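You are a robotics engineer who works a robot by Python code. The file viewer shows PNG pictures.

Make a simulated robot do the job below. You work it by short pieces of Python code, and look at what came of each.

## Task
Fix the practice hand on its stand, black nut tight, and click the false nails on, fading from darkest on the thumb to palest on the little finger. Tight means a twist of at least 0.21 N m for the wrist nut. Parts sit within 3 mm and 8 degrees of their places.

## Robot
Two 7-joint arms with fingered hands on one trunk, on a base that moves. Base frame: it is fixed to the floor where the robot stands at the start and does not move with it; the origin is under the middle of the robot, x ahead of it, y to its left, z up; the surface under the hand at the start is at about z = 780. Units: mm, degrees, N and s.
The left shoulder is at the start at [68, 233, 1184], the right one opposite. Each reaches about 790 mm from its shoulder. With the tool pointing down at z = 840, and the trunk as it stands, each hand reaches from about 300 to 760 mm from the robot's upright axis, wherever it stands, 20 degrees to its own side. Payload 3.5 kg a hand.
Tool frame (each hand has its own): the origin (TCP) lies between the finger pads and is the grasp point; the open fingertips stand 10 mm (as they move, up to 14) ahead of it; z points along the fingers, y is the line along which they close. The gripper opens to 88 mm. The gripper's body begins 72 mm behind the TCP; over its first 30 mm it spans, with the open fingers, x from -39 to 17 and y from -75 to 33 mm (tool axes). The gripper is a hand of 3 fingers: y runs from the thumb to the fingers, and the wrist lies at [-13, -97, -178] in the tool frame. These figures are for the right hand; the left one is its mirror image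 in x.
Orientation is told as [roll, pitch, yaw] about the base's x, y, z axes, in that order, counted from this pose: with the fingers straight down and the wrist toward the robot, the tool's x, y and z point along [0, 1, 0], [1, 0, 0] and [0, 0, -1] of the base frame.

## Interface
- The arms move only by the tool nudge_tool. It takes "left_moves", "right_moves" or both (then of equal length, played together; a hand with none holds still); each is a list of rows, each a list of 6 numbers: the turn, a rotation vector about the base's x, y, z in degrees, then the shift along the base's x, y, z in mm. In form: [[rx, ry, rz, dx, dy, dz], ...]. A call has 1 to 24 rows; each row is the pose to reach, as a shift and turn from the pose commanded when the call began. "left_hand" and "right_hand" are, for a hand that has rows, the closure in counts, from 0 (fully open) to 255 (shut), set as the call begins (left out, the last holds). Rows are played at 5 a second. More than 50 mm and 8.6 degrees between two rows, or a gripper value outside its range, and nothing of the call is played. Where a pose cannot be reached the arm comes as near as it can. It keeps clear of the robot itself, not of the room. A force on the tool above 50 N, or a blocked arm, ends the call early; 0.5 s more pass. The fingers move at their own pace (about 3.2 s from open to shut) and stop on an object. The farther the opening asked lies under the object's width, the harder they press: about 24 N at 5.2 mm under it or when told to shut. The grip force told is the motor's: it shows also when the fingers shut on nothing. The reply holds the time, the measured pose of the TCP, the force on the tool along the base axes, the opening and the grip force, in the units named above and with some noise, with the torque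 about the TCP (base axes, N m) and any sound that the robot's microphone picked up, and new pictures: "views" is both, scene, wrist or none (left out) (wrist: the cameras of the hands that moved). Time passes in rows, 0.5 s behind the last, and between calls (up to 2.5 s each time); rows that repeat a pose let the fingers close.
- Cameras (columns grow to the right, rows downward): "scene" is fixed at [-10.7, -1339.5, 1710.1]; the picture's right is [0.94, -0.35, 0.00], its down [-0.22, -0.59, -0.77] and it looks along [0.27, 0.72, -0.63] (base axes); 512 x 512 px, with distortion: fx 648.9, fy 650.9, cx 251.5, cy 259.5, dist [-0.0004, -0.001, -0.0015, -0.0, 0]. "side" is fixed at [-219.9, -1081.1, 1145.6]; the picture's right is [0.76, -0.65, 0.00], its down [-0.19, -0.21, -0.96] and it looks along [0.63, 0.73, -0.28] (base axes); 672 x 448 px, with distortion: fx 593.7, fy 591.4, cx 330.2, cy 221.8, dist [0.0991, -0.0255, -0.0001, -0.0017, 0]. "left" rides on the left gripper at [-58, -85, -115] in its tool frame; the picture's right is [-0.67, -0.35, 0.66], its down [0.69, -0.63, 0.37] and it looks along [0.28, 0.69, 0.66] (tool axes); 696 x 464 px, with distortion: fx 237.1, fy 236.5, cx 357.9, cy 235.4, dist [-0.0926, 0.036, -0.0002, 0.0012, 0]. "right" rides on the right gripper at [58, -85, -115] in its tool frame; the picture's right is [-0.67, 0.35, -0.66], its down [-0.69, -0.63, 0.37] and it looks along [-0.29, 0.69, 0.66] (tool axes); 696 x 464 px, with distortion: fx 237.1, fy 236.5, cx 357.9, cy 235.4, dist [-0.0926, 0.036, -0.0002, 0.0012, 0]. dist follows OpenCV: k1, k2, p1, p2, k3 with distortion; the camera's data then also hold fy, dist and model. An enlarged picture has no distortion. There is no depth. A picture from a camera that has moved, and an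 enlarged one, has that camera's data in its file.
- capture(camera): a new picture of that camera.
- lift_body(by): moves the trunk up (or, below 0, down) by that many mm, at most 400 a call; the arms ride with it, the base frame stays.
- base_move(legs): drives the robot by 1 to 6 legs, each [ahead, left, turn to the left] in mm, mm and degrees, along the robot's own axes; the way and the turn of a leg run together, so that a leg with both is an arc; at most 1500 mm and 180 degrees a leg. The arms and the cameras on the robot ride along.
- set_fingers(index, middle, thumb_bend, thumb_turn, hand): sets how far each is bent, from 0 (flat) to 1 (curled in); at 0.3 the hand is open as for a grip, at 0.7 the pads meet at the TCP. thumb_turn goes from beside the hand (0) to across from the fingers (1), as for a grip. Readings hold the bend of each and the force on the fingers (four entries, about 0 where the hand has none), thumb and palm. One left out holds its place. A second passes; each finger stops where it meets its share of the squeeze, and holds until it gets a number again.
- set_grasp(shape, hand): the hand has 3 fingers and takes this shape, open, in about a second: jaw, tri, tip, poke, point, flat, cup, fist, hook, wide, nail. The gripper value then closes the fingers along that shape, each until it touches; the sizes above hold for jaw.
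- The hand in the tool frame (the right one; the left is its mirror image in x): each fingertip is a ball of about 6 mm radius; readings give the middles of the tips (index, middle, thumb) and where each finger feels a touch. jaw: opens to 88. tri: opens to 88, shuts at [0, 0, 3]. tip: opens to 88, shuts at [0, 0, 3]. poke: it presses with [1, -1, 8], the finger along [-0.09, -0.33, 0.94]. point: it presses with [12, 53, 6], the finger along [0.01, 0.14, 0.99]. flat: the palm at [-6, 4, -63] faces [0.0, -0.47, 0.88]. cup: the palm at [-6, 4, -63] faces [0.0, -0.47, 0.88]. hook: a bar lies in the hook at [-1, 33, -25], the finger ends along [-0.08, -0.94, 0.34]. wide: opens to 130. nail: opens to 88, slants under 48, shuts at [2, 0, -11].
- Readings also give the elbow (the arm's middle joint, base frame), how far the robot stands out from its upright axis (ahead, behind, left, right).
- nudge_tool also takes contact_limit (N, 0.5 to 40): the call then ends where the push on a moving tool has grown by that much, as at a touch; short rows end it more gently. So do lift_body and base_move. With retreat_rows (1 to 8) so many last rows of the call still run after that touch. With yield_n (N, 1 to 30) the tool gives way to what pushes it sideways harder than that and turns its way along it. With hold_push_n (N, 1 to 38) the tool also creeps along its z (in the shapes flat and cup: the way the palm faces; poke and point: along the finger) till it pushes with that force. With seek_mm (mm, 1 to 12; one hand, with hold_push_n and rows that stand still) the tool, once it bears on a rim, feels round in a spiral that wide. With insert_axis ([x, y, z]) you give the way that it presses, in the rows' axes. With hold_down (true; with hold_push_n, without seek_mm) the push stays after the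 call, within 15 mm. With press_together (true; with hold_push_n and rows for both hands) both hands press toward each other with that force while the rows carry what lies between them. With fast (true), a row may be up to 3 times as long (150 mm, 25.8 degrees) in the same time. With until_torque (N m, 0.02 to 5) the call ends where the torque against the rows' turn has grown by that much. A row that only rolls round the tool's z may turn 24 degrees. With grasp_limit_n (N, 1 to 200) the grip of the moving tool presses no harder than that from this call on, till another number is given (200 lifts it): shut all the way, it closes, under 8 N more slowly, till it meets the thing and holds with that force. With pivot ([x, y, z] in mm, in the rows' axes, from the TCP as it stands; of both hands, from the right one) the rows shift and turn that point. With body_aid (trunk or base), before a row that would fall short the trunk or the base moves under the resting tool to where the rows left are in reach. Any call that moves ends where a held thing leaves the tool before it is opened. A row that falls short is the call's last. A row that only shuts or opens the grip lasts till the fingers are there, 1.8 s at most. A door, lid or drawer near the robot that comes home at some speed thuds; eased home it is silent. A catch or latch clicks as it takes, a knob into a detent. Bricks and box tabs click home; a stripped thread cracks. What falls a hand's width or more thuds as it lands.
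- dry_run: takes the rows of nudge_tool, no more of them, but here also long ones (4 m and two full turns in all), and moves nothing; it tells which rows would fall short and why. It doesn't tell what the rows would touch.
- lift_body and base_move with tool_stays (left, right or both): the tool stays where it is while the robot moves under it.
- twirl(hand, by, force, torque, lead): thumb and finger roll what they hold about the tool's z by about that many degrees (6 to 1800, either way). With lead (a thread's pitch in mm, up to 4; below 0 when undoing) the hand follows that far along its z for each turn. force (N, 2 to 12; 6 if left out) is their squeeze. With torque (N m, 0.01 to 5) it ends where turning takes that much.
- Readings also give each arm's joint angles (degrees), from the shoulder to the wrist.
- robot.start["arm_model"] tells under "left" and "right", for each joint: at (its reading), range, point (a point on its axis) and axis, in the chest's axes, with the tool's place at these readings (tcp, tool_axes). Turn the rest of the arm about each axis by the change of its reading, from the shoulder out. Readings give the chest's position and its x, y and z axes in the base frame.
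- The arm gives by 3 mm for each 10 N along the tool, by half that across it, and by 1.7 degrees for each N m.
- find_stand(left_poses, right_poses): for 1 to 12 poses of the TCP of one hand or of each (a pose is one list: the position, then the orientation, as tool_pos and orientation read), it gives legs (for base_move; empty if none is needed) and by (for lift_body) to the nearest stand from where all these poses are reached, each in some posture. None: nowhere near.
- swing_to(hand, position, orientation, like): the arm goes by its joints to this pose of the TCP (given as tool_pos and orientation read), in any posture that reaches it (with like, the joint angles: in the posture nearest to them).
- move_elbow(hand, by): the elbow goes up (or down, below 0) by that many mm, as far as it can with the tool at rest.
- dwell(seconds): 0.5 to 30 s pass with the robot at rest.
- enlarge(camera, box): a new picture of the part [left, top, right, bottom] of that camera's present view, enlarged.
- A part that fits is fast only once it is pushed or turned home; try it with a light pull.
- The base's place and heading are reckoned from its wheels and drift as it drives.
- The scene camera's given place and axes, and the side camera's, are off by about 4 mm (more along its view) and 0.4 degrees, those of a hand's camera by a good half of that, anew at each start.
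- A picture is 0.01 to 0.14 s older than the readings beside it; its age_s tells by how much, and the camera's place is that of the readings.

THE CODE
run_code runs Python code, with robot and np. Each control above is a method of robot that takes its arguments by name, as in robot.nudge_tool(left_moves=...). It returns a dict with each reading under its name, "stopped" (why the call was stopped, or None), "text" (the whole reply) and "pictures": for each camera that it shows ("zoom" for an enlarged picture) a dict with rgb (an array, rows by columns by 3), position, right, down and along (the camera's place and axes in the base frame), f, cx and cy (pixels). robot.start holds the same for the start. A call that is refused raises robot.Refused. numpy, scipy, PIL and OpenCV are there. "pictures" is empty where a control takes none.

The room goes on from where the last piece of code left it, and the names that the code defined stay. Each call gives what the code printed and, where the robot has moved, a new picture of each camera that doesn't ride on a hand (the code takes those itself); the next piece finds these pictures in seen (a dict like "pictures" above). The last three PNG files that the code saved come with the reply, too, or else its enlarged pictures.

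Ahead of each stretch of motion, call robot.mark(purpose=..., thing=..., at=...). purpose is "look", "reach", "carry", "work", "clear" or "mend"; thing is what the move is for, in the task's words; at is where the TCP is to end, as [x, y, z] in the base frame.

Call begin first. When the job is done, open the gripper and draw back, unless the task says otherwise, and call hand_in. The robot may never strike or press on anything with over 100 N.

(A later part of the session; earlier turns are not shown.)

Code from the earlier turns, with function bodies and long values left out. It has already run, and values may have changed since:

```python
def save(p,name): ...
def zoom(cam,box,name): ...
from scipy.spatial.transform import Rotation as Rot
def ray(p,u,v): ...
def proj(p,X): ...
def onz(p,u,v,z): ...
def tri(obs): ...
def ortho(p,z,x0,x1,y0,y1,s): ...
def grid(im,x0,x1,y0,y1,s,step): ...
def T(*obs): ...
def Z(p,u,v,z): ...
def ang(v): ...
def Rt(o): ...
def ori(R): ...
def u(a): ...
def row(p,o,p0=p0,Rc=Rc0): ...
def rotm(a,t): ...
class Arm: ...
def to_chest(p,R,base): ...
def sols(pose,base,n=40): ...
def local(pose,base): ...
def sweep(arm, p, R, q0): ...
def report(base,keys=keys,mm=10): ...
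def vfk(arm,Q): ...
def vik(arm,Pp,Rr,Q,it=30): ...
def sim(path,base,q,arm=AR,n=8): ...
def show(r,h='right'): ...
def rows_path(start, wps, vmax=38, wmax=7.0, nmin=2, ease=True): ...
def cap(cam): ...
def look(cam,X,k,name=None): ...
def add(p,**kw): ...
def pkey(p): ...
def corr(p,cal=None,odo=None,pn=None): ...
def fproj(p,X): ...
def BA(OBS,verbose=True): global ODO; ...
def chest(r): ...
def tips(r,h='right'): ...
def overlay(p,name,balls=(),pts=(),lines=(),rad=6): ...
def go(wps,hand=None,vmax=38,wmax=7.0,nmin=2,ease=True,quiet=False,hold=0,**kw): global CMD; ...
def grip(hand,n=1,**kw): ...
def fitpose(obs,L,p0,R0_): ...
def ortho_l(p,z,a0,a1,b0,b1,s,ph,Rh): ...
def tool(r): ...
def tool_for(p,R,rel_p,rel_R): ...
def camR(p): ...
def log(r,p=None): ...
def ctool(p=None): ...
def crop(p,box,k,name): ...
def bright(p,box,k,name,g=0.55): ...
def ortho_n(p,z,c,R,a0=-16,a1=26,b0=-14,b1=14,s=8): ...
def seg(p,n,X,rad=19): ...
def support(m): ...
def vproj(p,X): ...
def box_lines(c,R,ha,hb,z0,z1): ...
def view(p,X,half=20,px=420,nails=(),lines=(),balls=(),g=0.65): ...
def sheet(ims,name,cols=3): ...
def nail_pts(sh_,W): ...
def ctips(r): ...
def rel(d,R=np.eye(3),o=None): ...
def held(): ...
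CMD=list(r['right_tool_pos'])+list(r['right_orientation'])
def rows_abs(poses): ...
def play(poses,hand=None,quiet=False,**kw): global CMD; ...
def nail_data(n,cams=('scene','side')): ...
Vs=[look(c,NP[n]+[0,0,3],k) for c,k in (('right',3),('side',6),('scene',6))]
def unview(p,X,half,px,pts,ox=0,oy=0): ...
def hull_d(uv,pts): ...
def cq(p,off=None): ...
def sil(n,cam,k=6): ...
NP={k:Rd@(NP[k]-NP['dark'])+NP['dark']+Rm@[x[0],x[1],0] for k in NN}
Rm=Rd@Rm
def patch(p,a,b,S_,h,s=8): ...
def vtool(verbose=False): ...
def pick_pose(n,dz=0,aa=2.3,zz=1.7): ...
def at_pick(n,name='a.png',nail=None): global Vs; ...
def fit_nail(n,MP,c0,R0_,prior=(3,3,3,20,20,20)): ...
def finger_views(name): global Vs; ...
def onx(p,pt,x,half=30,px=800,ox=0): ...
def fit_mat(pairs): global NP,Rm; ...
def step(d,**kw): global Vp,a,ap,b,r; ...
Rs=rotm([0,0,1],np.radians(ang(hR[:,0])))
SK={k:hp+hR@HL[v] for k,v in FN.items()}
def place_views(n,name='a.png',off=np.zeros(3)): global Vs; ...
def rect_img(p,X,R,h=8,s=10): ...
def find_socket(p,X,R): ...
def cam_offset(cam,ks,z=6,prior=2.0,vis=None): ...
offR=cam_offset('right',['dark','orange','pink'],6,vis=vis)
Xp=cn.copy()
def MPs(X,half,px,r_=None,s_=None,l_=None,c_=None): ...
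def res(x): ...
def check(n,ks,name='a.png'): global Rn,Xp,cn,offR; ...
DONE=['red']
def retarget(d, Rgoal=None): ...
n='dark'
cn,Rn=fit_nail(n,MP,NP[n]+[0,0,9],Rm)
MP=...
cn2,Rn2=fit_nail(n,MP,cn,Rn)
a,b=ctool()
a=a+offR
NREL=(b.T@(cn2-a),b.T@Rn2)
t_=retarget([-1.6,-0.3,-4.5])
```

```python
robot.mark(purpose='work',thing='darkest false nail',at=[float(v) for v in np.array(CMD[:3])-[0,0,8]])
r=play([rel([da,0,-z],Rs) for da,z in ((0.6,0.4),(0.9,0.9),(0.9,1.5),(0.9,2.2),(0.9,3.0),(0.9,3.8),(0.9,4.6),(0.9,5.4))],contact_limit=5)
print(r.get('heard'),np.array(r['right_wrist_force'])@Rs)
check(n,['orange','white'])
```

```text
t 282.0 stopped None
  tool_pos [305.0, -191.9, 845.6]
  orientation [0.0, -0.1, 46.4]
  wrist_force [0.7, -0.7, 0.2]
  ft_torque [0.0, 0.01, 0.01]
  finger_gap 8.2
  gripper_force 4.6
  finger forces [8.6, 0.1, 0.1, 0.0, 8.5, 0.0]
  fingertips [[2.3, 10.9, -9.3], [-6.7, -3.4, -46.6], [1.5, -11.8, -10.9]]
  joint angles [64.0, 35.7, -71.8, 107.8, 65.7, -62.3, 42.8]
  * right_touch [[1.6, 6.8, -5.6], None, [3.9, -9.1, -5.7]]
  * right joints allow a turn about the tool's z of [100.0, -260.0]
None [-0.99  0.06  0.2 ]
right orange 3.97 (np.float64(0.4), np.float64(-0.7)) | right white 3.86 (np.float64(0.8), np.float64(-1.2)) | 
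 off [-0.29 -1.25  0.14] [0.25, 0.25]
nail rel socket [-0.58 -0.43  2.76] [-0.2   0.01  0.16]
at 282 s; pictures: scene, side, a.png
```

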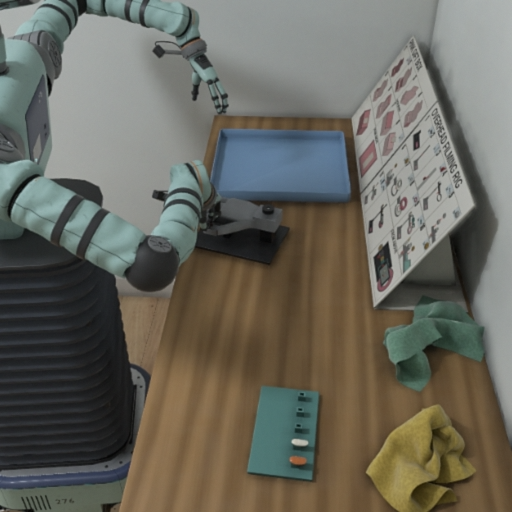

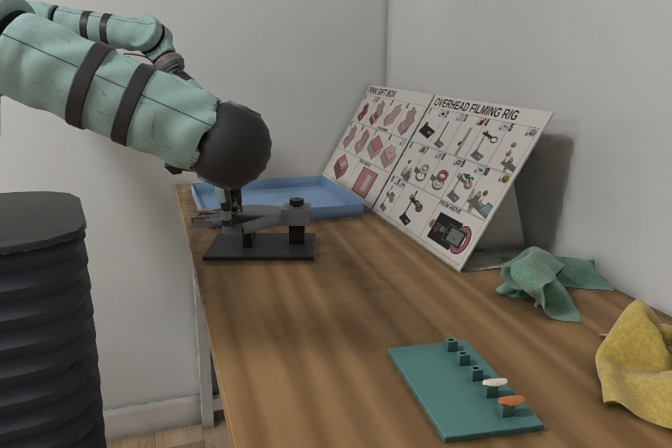

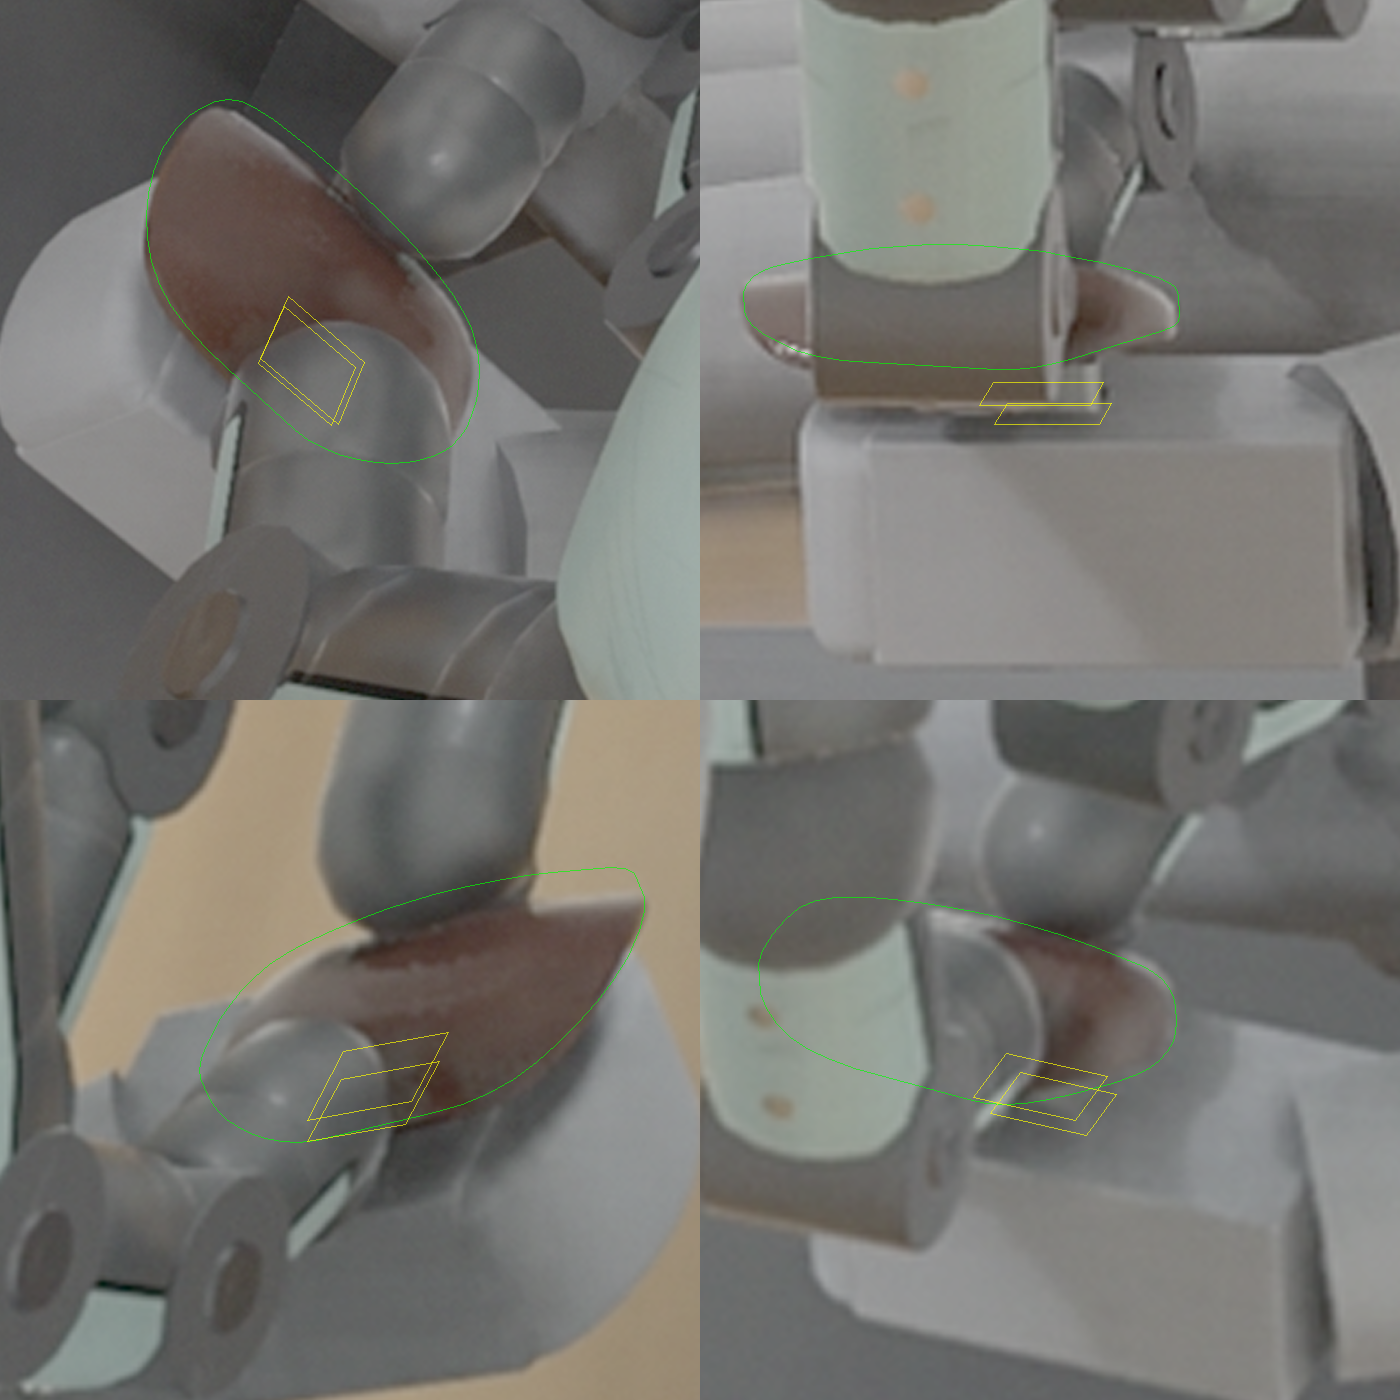

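```python
z1=CMD[2]
r=play([rel([-0.15,0,-z],Rs) for z in (0.8,1.6,2.4,3.1,3.8,4.4)],contact_limit=10)
print(r.get('heard'),np.array(r['right_wrist_force'])@Rs)
check(n,['orange','white'])
```

```text
t 283.4 stopped None
  tool_pos [304.2, -190.9, 842.6]
  orientation [0.0, -0.2, 46.4]
  wrist_force [1.0, -0.1, 2.7]
  ft_torque [0.04, 0.0, 0.03]
  finger_gap 8.9
  gripper_force 5.4
  finger forces [17.3, 0.0, 0.0, 0.0, 10.1, 0.1]
  fingertips [[2.9, 9.4, -11.2], [-6.7, -3.4, -46.6], [1.6, -11.7, -12.3]]
  joint angles [63.7, 35.6, -71.9, 107.4, 65.4, -61.8, 42.4]
  * right_touch [[3.1, 6.0, -5.7], None, [2.4, -9.6, -5.8]]
  * right joints allow a turn about the tool's z of [100.0, -260.0]
  * heard snap
snap [-0.82 -0.58  2.7 ]
right orange 3.96 (np.float64(0.6), np.float64(-2.6)) | right white 3.87 (np.float64(0.7), np.float64(-3.8)) | 
 off [-0.39 -1.58 -1.11] [0.27, 0.27]
nail rel socket [-0.82 -0.57 -0.65] [-0.26  0.05  0.07]
at 283 s; pictures: scene, side, a.png
```

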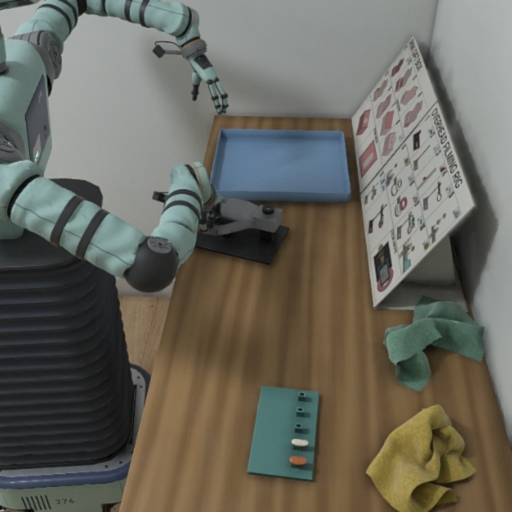

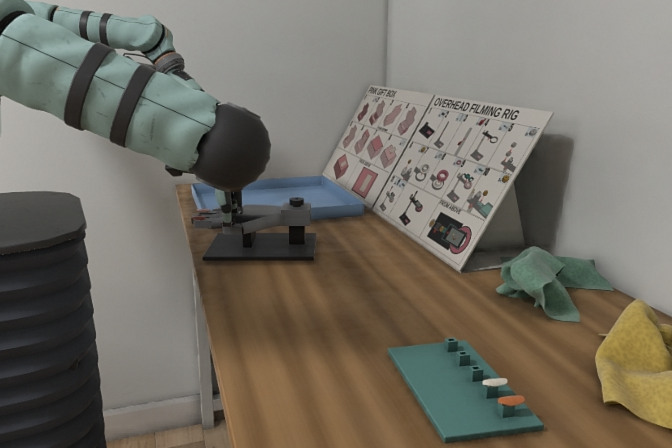

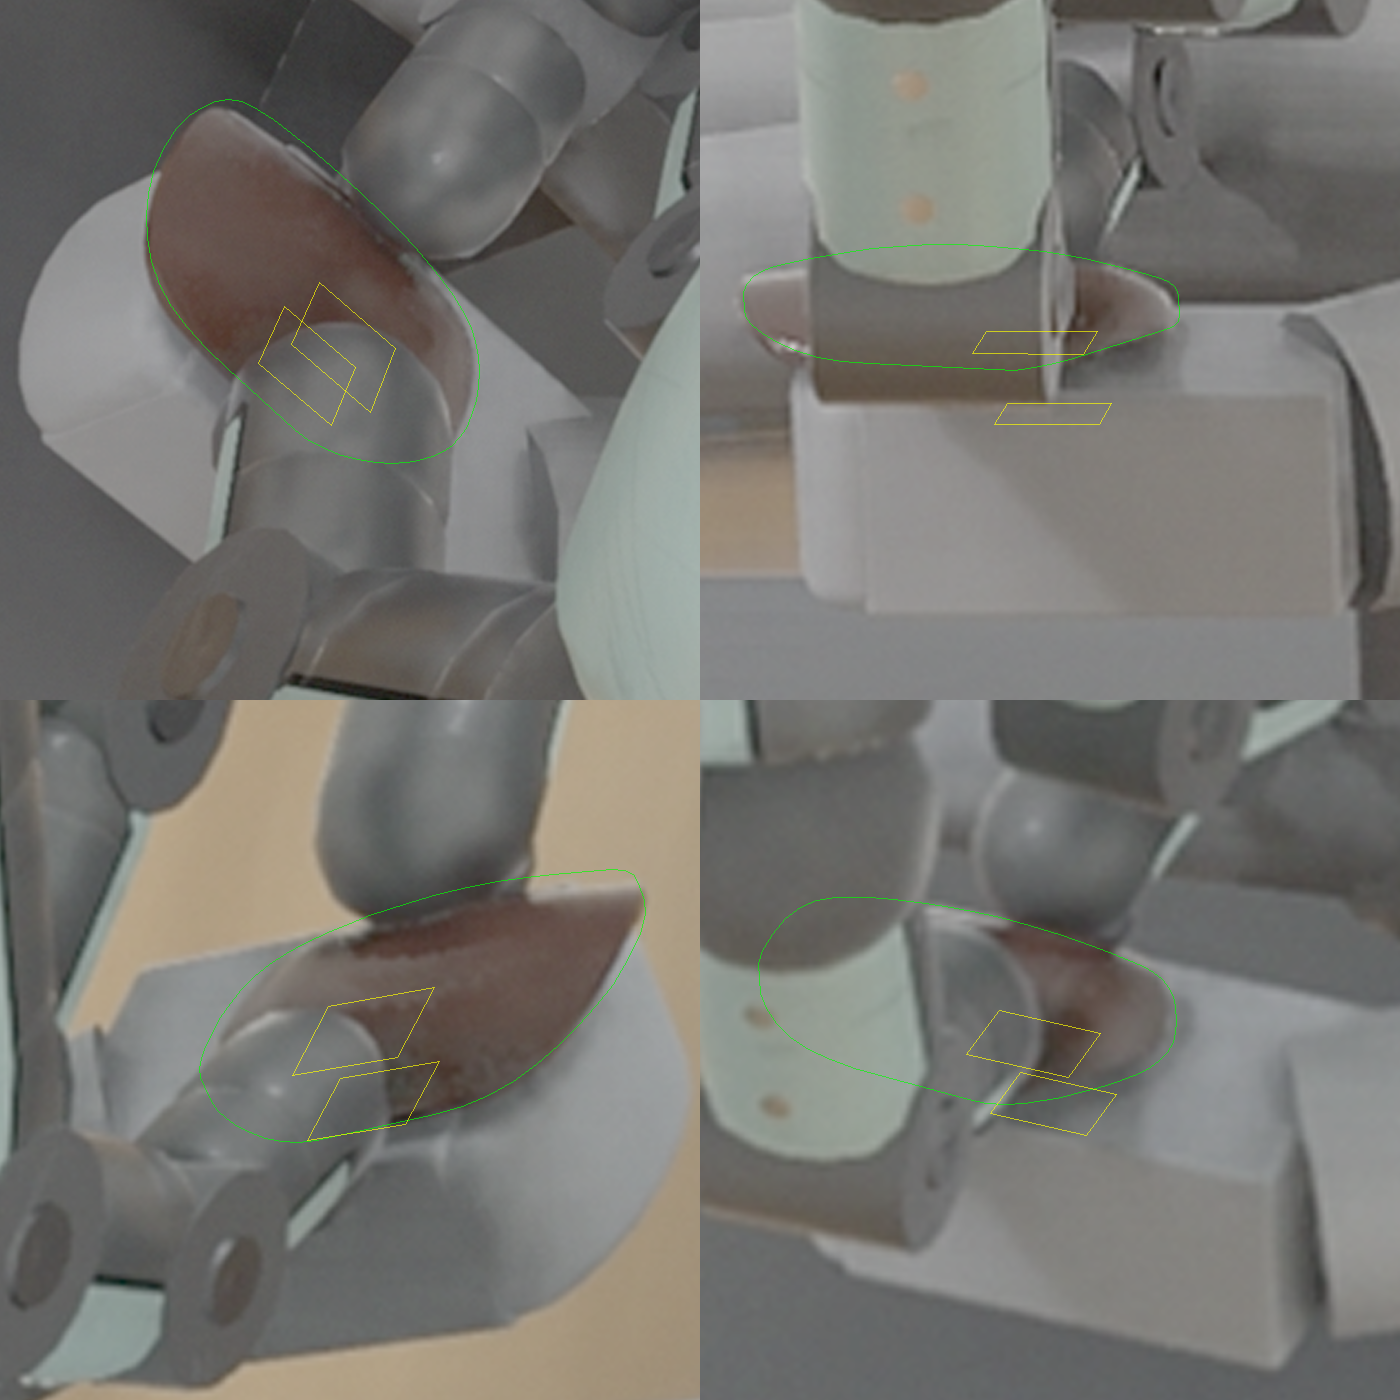

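```python
r=play([rel([0,0.2,z]) for z in (1.0,1.7,2.1,2.3,2.3,2.3)])
print(r.get('heard'),np.array(r['right_mean force'])@Rs)
```

```text
t 284.7 stopped None
  tool_pos [305.9, -191.1, 842.0]
  orientation [0.0, -0.1, 46.4]
  wrist_force [-0.2, -1.0, 0.8]
  ft_torque [0.02, -0.02, 0.03]
  finger_gap 8.8
  gripper_force 5.1
  finger forces [9.6, 0.0, 0.1, 0.0, 10.6, 0.0]
  fingertips [[2.6, 10.4, -10.8], [-6.7, -3.4, -46.6], [1.6, -11.7, -12.3]]
  joint angles [63.8, 35.7, -71.9, 107.6, 65.5, -62.0, 42.5]
  * left_mean force [0.1, -0.2, -0.11]
  * right_mean force [-0.21, 0.12, 1.08]
  * right_touch [[0.8, 5.9, -5.8], None, [4.0, -9.7, -6.1]]
  * right joints allow a turn about the tool's z of [90.0, -260.0]
  * heard pop
pop [0.24 0.05 1.08]
at 285 s; pictures: scene, side
```

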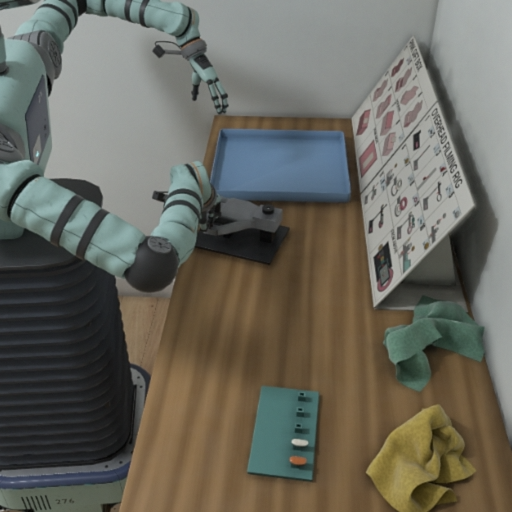

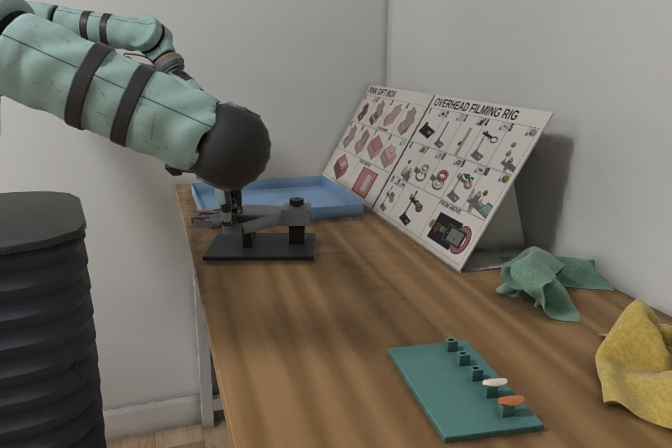

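```python
zsnap=CMD[2]-2.3
robot.mark(purpose='mend',thing='darkest false nail',at=[float(v) for v in np.array(CMD[:3])+[0,0,7]])
r=play([rel([0,-0.2,z]) for z in (1.0,2.4,4.0,5.6,7.0)])
print(r.get('heard'),CMD)
check(n,['orange','white'])
```

```text
t 286.0 stopped None
  tool_pos [305.1, -191.9, 849.5]
  orientation [-0.1, -0.1, 46.4]
  wrist_force [0.5, 0.2, -0.2]
  ft_torque [-0.03, 0.02, 0.03]
  finger_gap 8.5
  gripper_force 4.6
  finger forces [9.7, 0.0, 0.0, 0.1, 9.9, 0.0]
  fingertips [[2.6, 10.4, -10.8], [-6.7, -3.4, -46.6], [1.6, -11.7, -12.3]]
  joint angles [64.5, 36.0, -71.6, 108.3, 66.3, -62.8, 43.2]
  * right_touch [[1.0, 5.5, -5.9], None, [3.5, -9.4, -5.7]]
  * right joints allow a turn about the tool's z of [90.0, -260.0]
None [303.6613424210376, -191.02540851405217, 848.7313959703074, 0.09572837709616251, 0.07505631468709584, 46.30597781667776]
right orange 3.96 (np.float64(-0.1), np.float64(-2.5)) | right white 3.89 (np.float64(-0.1), np.float64(-3.8)) | 
 off [-0.59 -0.71 -1.51] [0.26, 0.26]
nail rel socket [-0.43 -0.19  7.06] [-0.21  0.13  0.05]
at 286 s; pictures: scene, side, a.png
```

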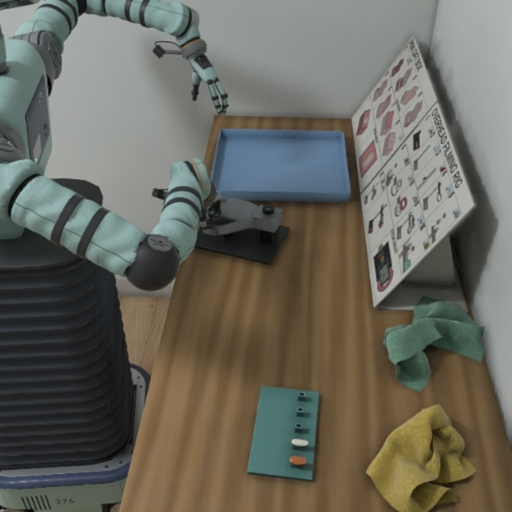

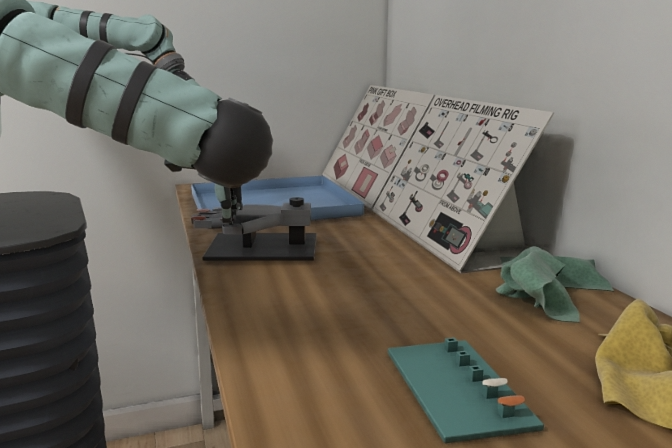

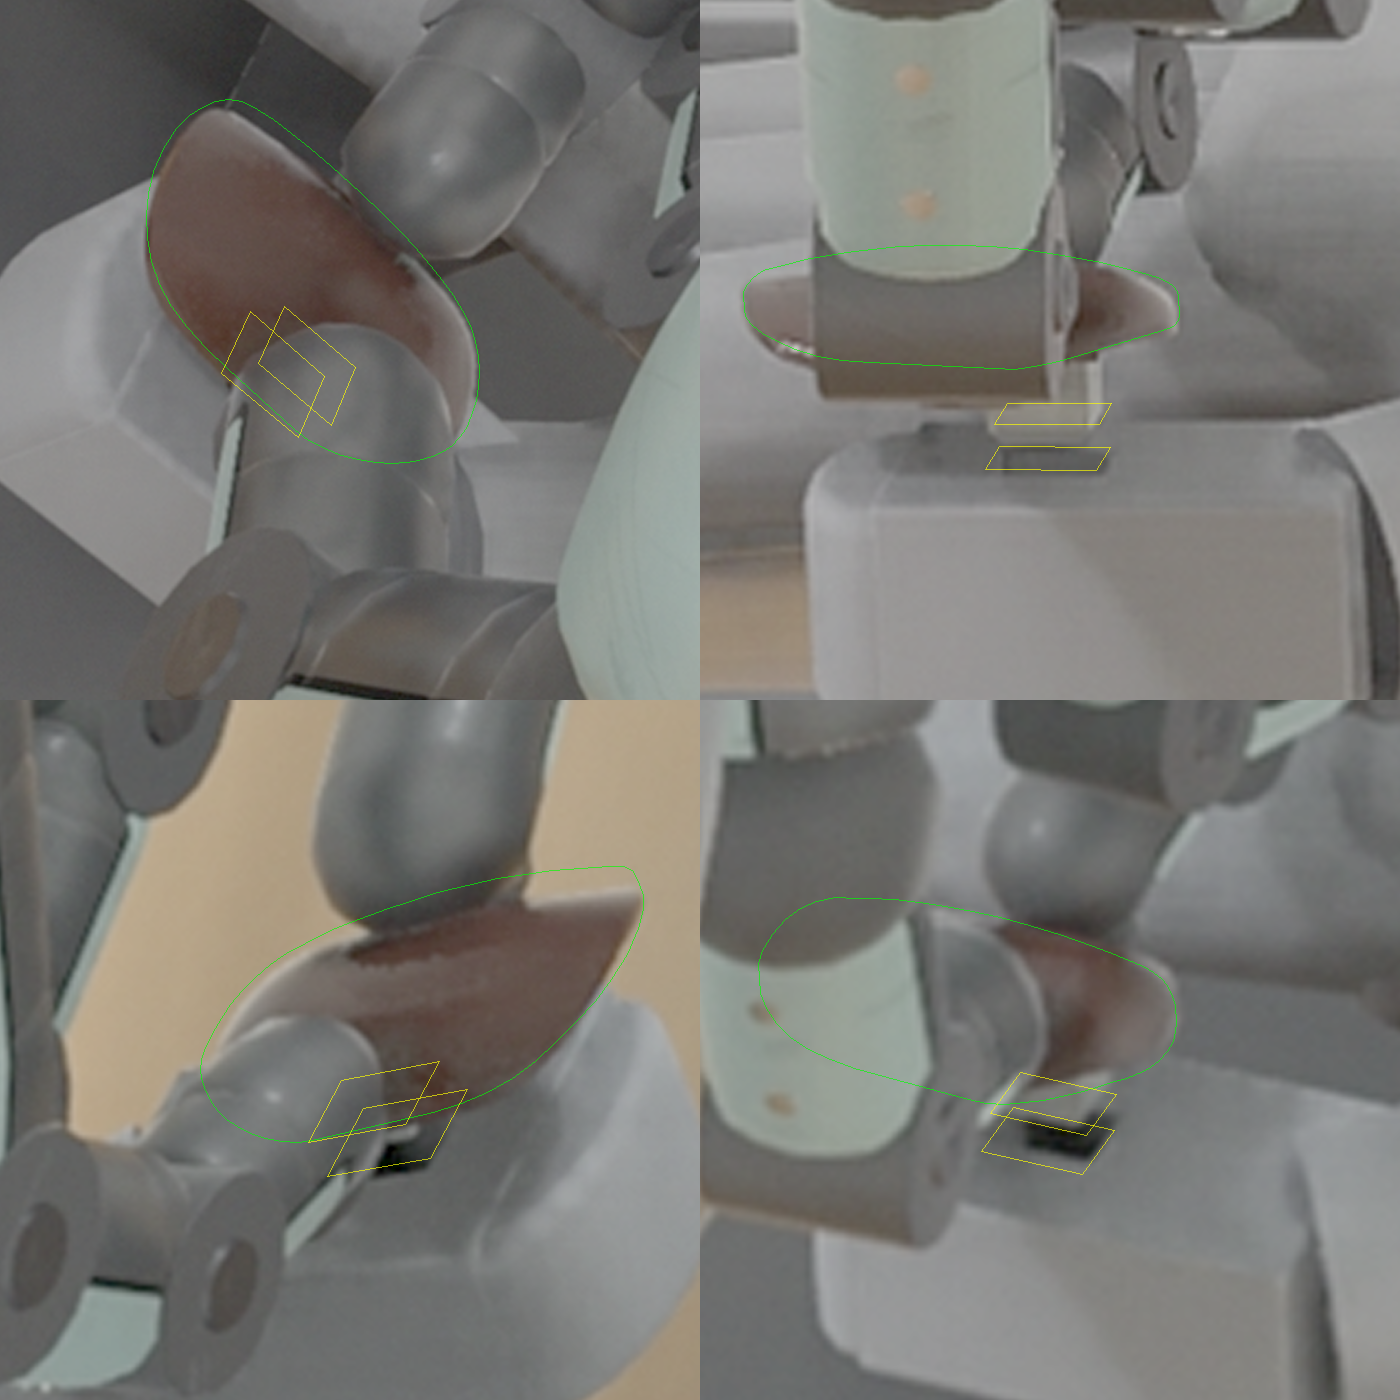

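```python
robot.mark(purpose='work',thing='darkest false nail',at=[CMD[0],CMD[1],float(zsnap)])
r=play([rel([0,0,-z],Rs) for z in (0.7,1.5,2.4,3.4,4.4)],contact_limit=5)
if not r['stopped']:
    r=play([rel([0,0,-z],Rs) for z in (0.6,1.3,2.0,2.7,3.4,4.1,4.8,5.4,5.9)],contact_limit=10,grasp_limit_n=2.5)
print(r.get('heard'),np.array(r['right_wrist_force'])@Rs,CMD,zsnap)
check(n,['orange','white'])
```

```text
t 287.4 stopped None
  tool_pos [304.4, -190.7, 845.2]
  orientation [0.0, -0.1, 46.4]
  wrist_force [0.2, -0.2, -0.2]
  ft_torque [-0.01, -0.02, -0.03]
  finger_gap 8.6
  gripper_force 4.5
  finger forces [9.2, 0.1, 0.1, 0.0, 10.4, 0.0]
  fingertips [[2.6, 10.4, -10.8], [-6.7, -3.4, -46.6], [0.9, -12.5, -11.8]]
  joint angles [64.0, 35.7, -71.8, 107.8, 65.7, -62.3, 42.8]
  * right_touch [[1.3, 5.3, -5.6], None, [3.0, -8.8, -5.4]]
  * right joints allow a turn about the tool's z of [90.0, -260.0]
t 289.3 stopped None
  tool_pos [304.8, -191.0, 840.5]
  orientation [0.0, -0.2, 46.4]
  wrist_force [1.5, 0.2, 6.2]
  ft_torque [0.09, 0.04, 0.02]
  finger_gap 9.4
  gripper_force 2.7
  finger forces [22.1, 0.0, 0.0, 0.0, 10.8, 0.0]
  fingertips [[2.9, 9.9, -11.4], [-7.1, -2.9, -43.5], [1.7, -12.7, -12.6]]
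  joint angles [63.6, 35.6, -71.9, 107.4, 65.3, -61.7, 42.3]
  * right_touch [[1.7, 5.4, -5.5], None, [2.4, -9.5, -6.0]]
  * right joints allow a turn about the tool's z of [100.0, -260.0]
  * heard snap
snap [-1.   -1.14  6.2 ] [303.6613424210376, -191.02540851405217, 838.4313959703074, 0.09572837709616251, 0.07505631468709584, 46.30597781667776] 839.4313959703074
right orange 3.97 (np.float64(0.0), np.float64(-1.4)) | right white 3.86 (np.float64(0.2), np.float64(-2.4)) | 
 off [-0.4  -0.71 -0.69] [0.27, 0.27]
nail rel socket [-0.66 -0.07 -0.32] [-0.26 -0.03  0.16]
at 289 s; pictures: scene, side, a.png
```

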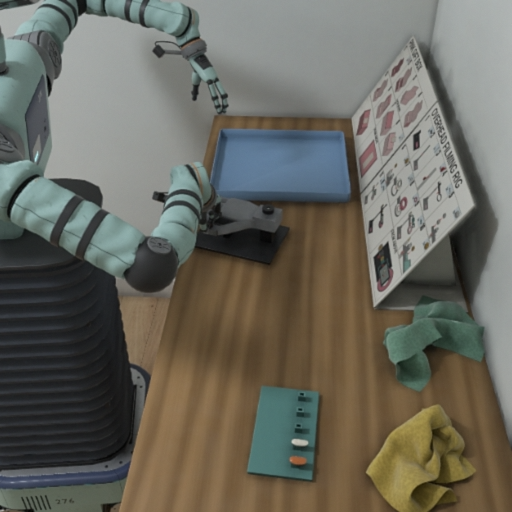

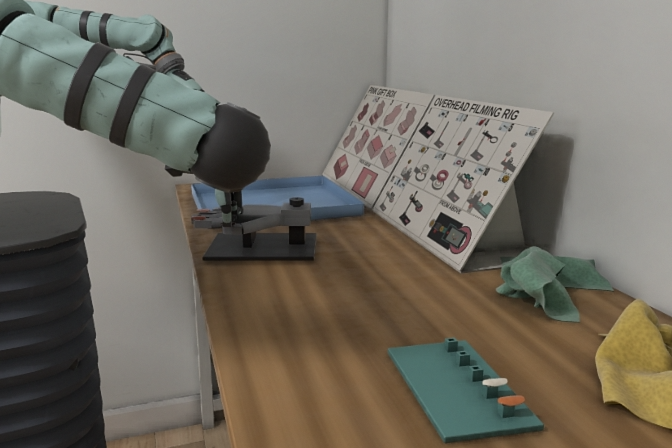

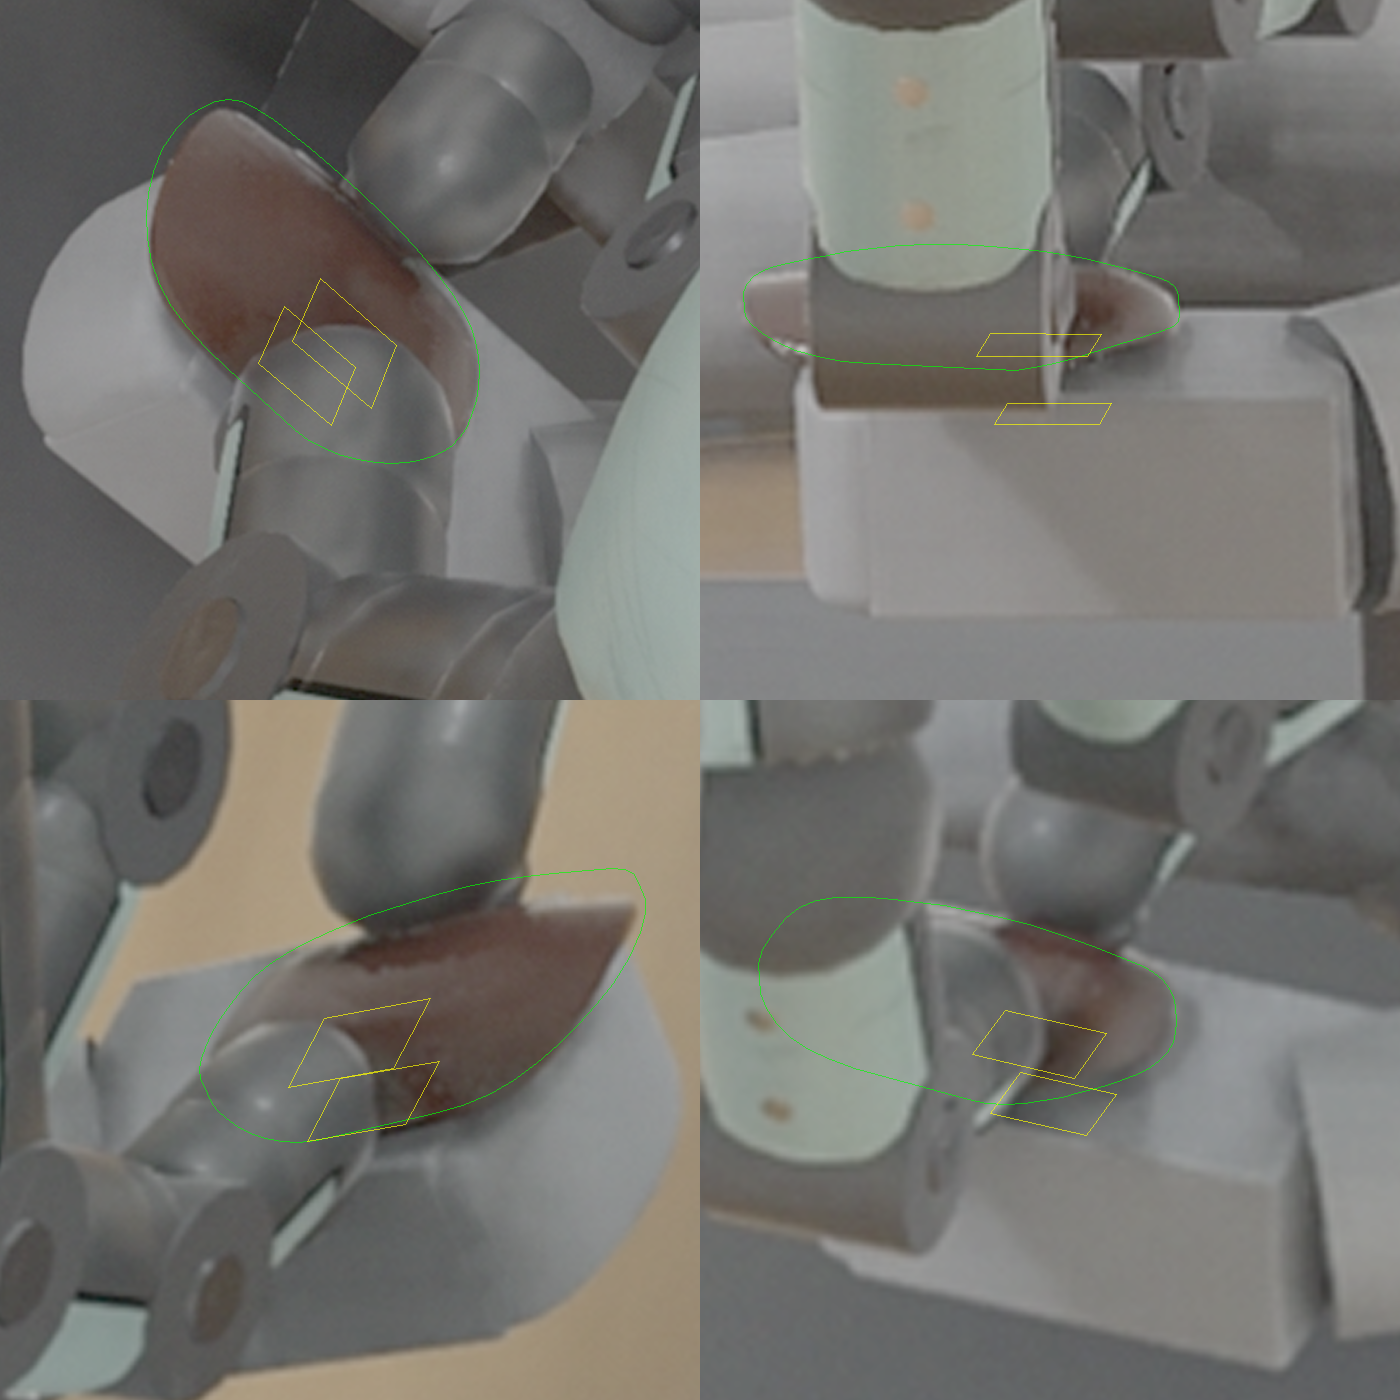

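```python
robot.mark(purpose='clear',thing='darkest false nail',at=[float(v) for v in np.array(CMD[:3])+[0,0,4]])
r=play([rel([0,0,z]) for z in (0,0,0.6,1.6,2.8)],hand=203)
print(r.get('heard'),np.array(r['right_wrist_force'])@Rs)
check(n,['orange','white'])
```

```text
t 292.0 stopped None
  tool_pos [304.7, -191.9, 840.3]
  orientation [0.0, -0.1, 46.4]
  wrist_force [0.0, -0.5, -0.6]
  ft_torque [0.01, -0.01, 0.0]
  finger_gap 18.1
  gripper_force 0.2
  finger forces [0.1, 0.0, 0.0, 0.1, 0.2, 0.0]
  fingertips [[2.7, 15.3, -10.2], [-7.1, -3.0, -40.4], [0.6, -14.7, -11.9]]
  joint angles [63.6, 35.6, -72.0, 107.6, 65.1, -62.0, 42.6]
  * right joints allow a turn about the tool's z of [90.0, -260.0]
None [-0.33  0.38 -0.6 ]
right orange 3.96 (np.float64(0.7), np.float64(-1.8)) | right white 3.85 (np.float64(0.6), np.float64(-2.7)) | 
 off [ 0.22 -0.88 -1.1 ] [0.14, 0.14]
nail rel socket [-0.03 -0.07 -1.4 ] [-0.09  0.04  0.06]
at 292 s; pictures: scene, side, a.png
```

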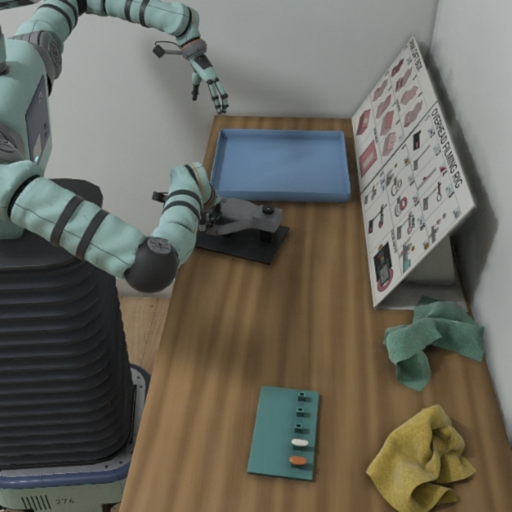

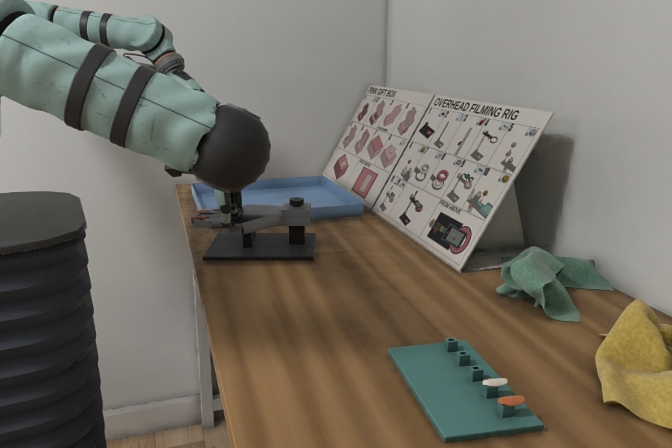

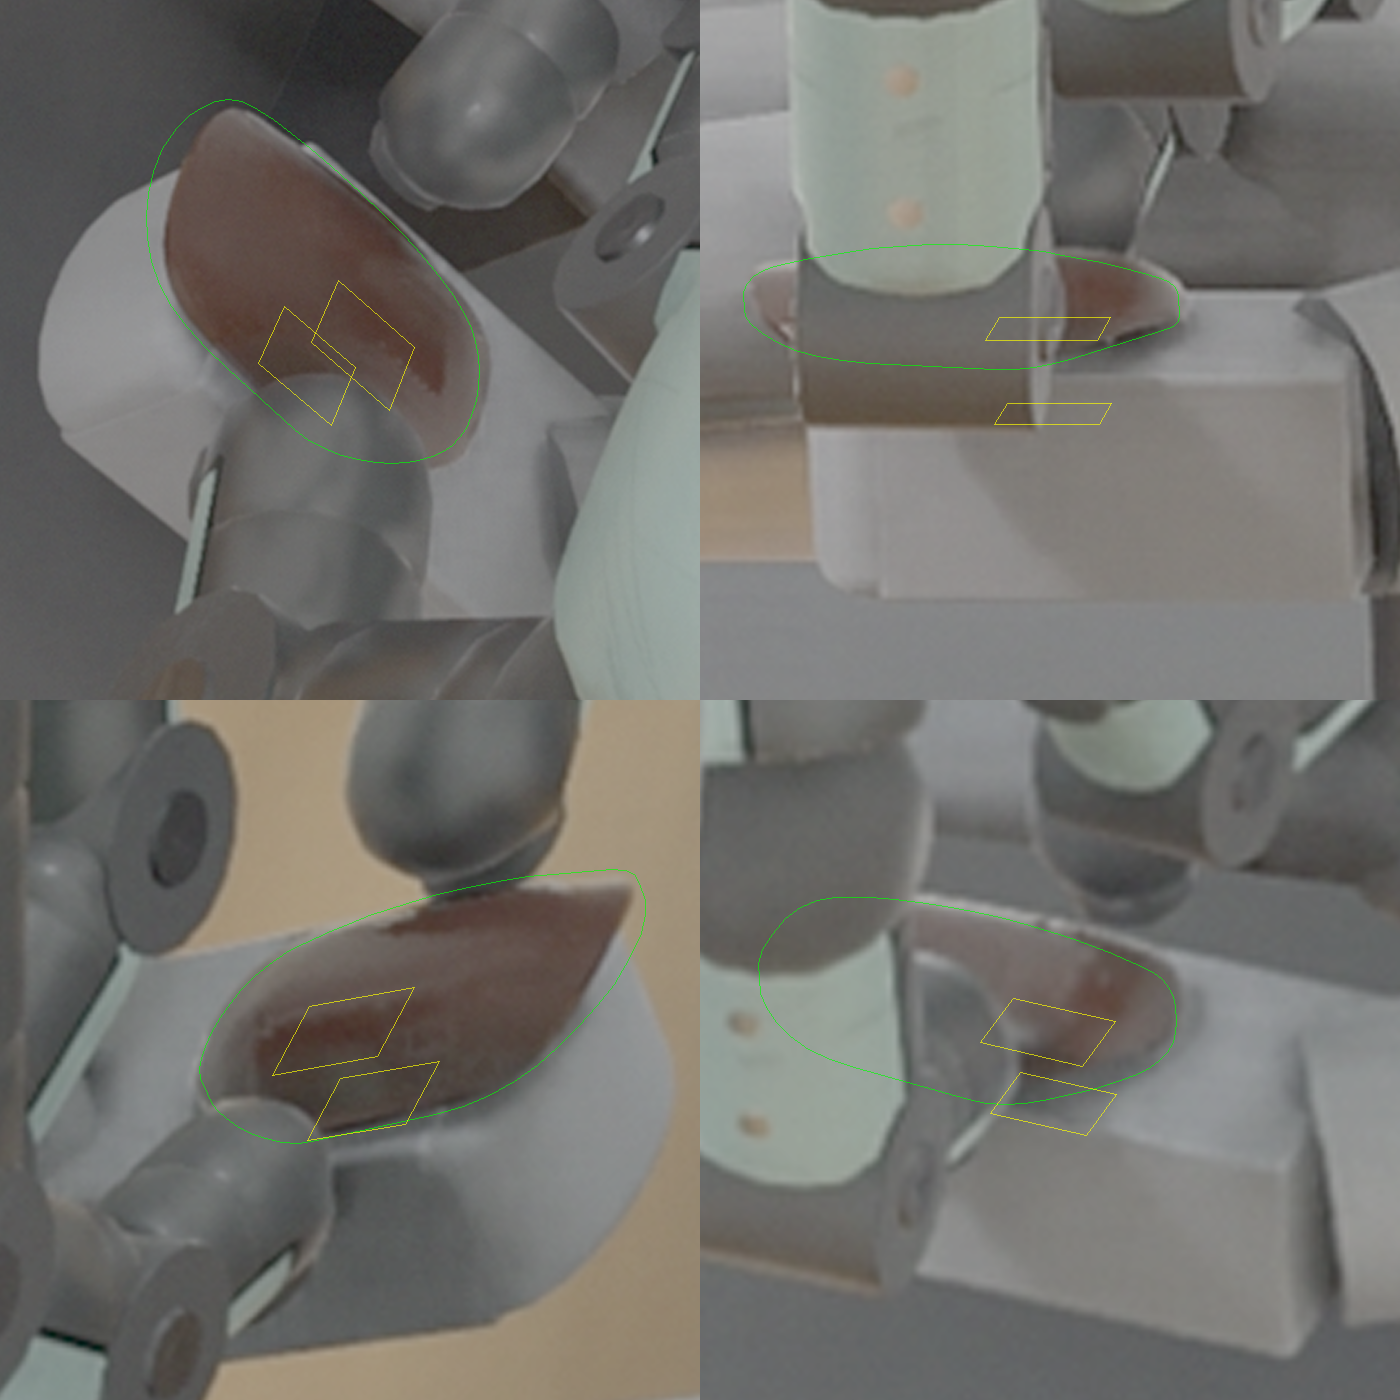

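```python
DONE.append('dark'); NREL_dark=NREL
fit_mat([(k,c) for k in ('orange','white') for c in ('scene','side')])
robot.mark(purpose='clear',thing='darkest false nail',at=[float(v) for v in np.array(CMD[:3])+[0,0,22]])
r=play([rel([0,b_,z],Rs) for b_,z in ((0.8,0.2),(1.2,0.5),(1.2,1.5),(1.2,4),(1.2,11),(1.2,22))],hand=194)
print(r.get('heard'))
sheet([view(look(c,SK[k],6),SK[k]+Rs@[6,0,2],half=24,px=480,g=0.5) for c in ('side','left') for k in ('dark','red','pink')],'b.png')
n='white'
sheet([view(look(c,NP[k]+[0,0,3],6),NP[k]+[0,0,3],half=26,px=480,nails=[(k,NP[k],Rm)],lines=box_lines(NP[k],Rm,6.5,5.5,-14,-14)) for c in ('side','scene') for k in ('white','orange')],'c.png',2)
```

```text
mat [0.33 0.65 0.01] 4
t 293.6 stopped None
  tool_pos [303.6, -192.3, 862.9]
  orientation [-0.1, -0.2, 46.4]
  wrist_force [0.5, -1.0, -0.2]
  ft_torque [0.01, -0.03, 0.01]
  finger_gap 21.0
  gripper_force 0.1
  finger forces [0.0, 0.0, 0.0, 0.0, 0.0, 0.1]
  fingertips [[1.7, 16.1, -10.7], [-7.1, -3.0, -40.4], [0.8, -17.3, -12.2]]
  joint angles [65.9, 36.8, -71.0, 109.8, 68.1, -64.1, 44.3]
  * right joints allow a turn about the tool's z of [80.0, -260.0]
None
at 294 s; pictures: scene, side, b.png, c.png
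```

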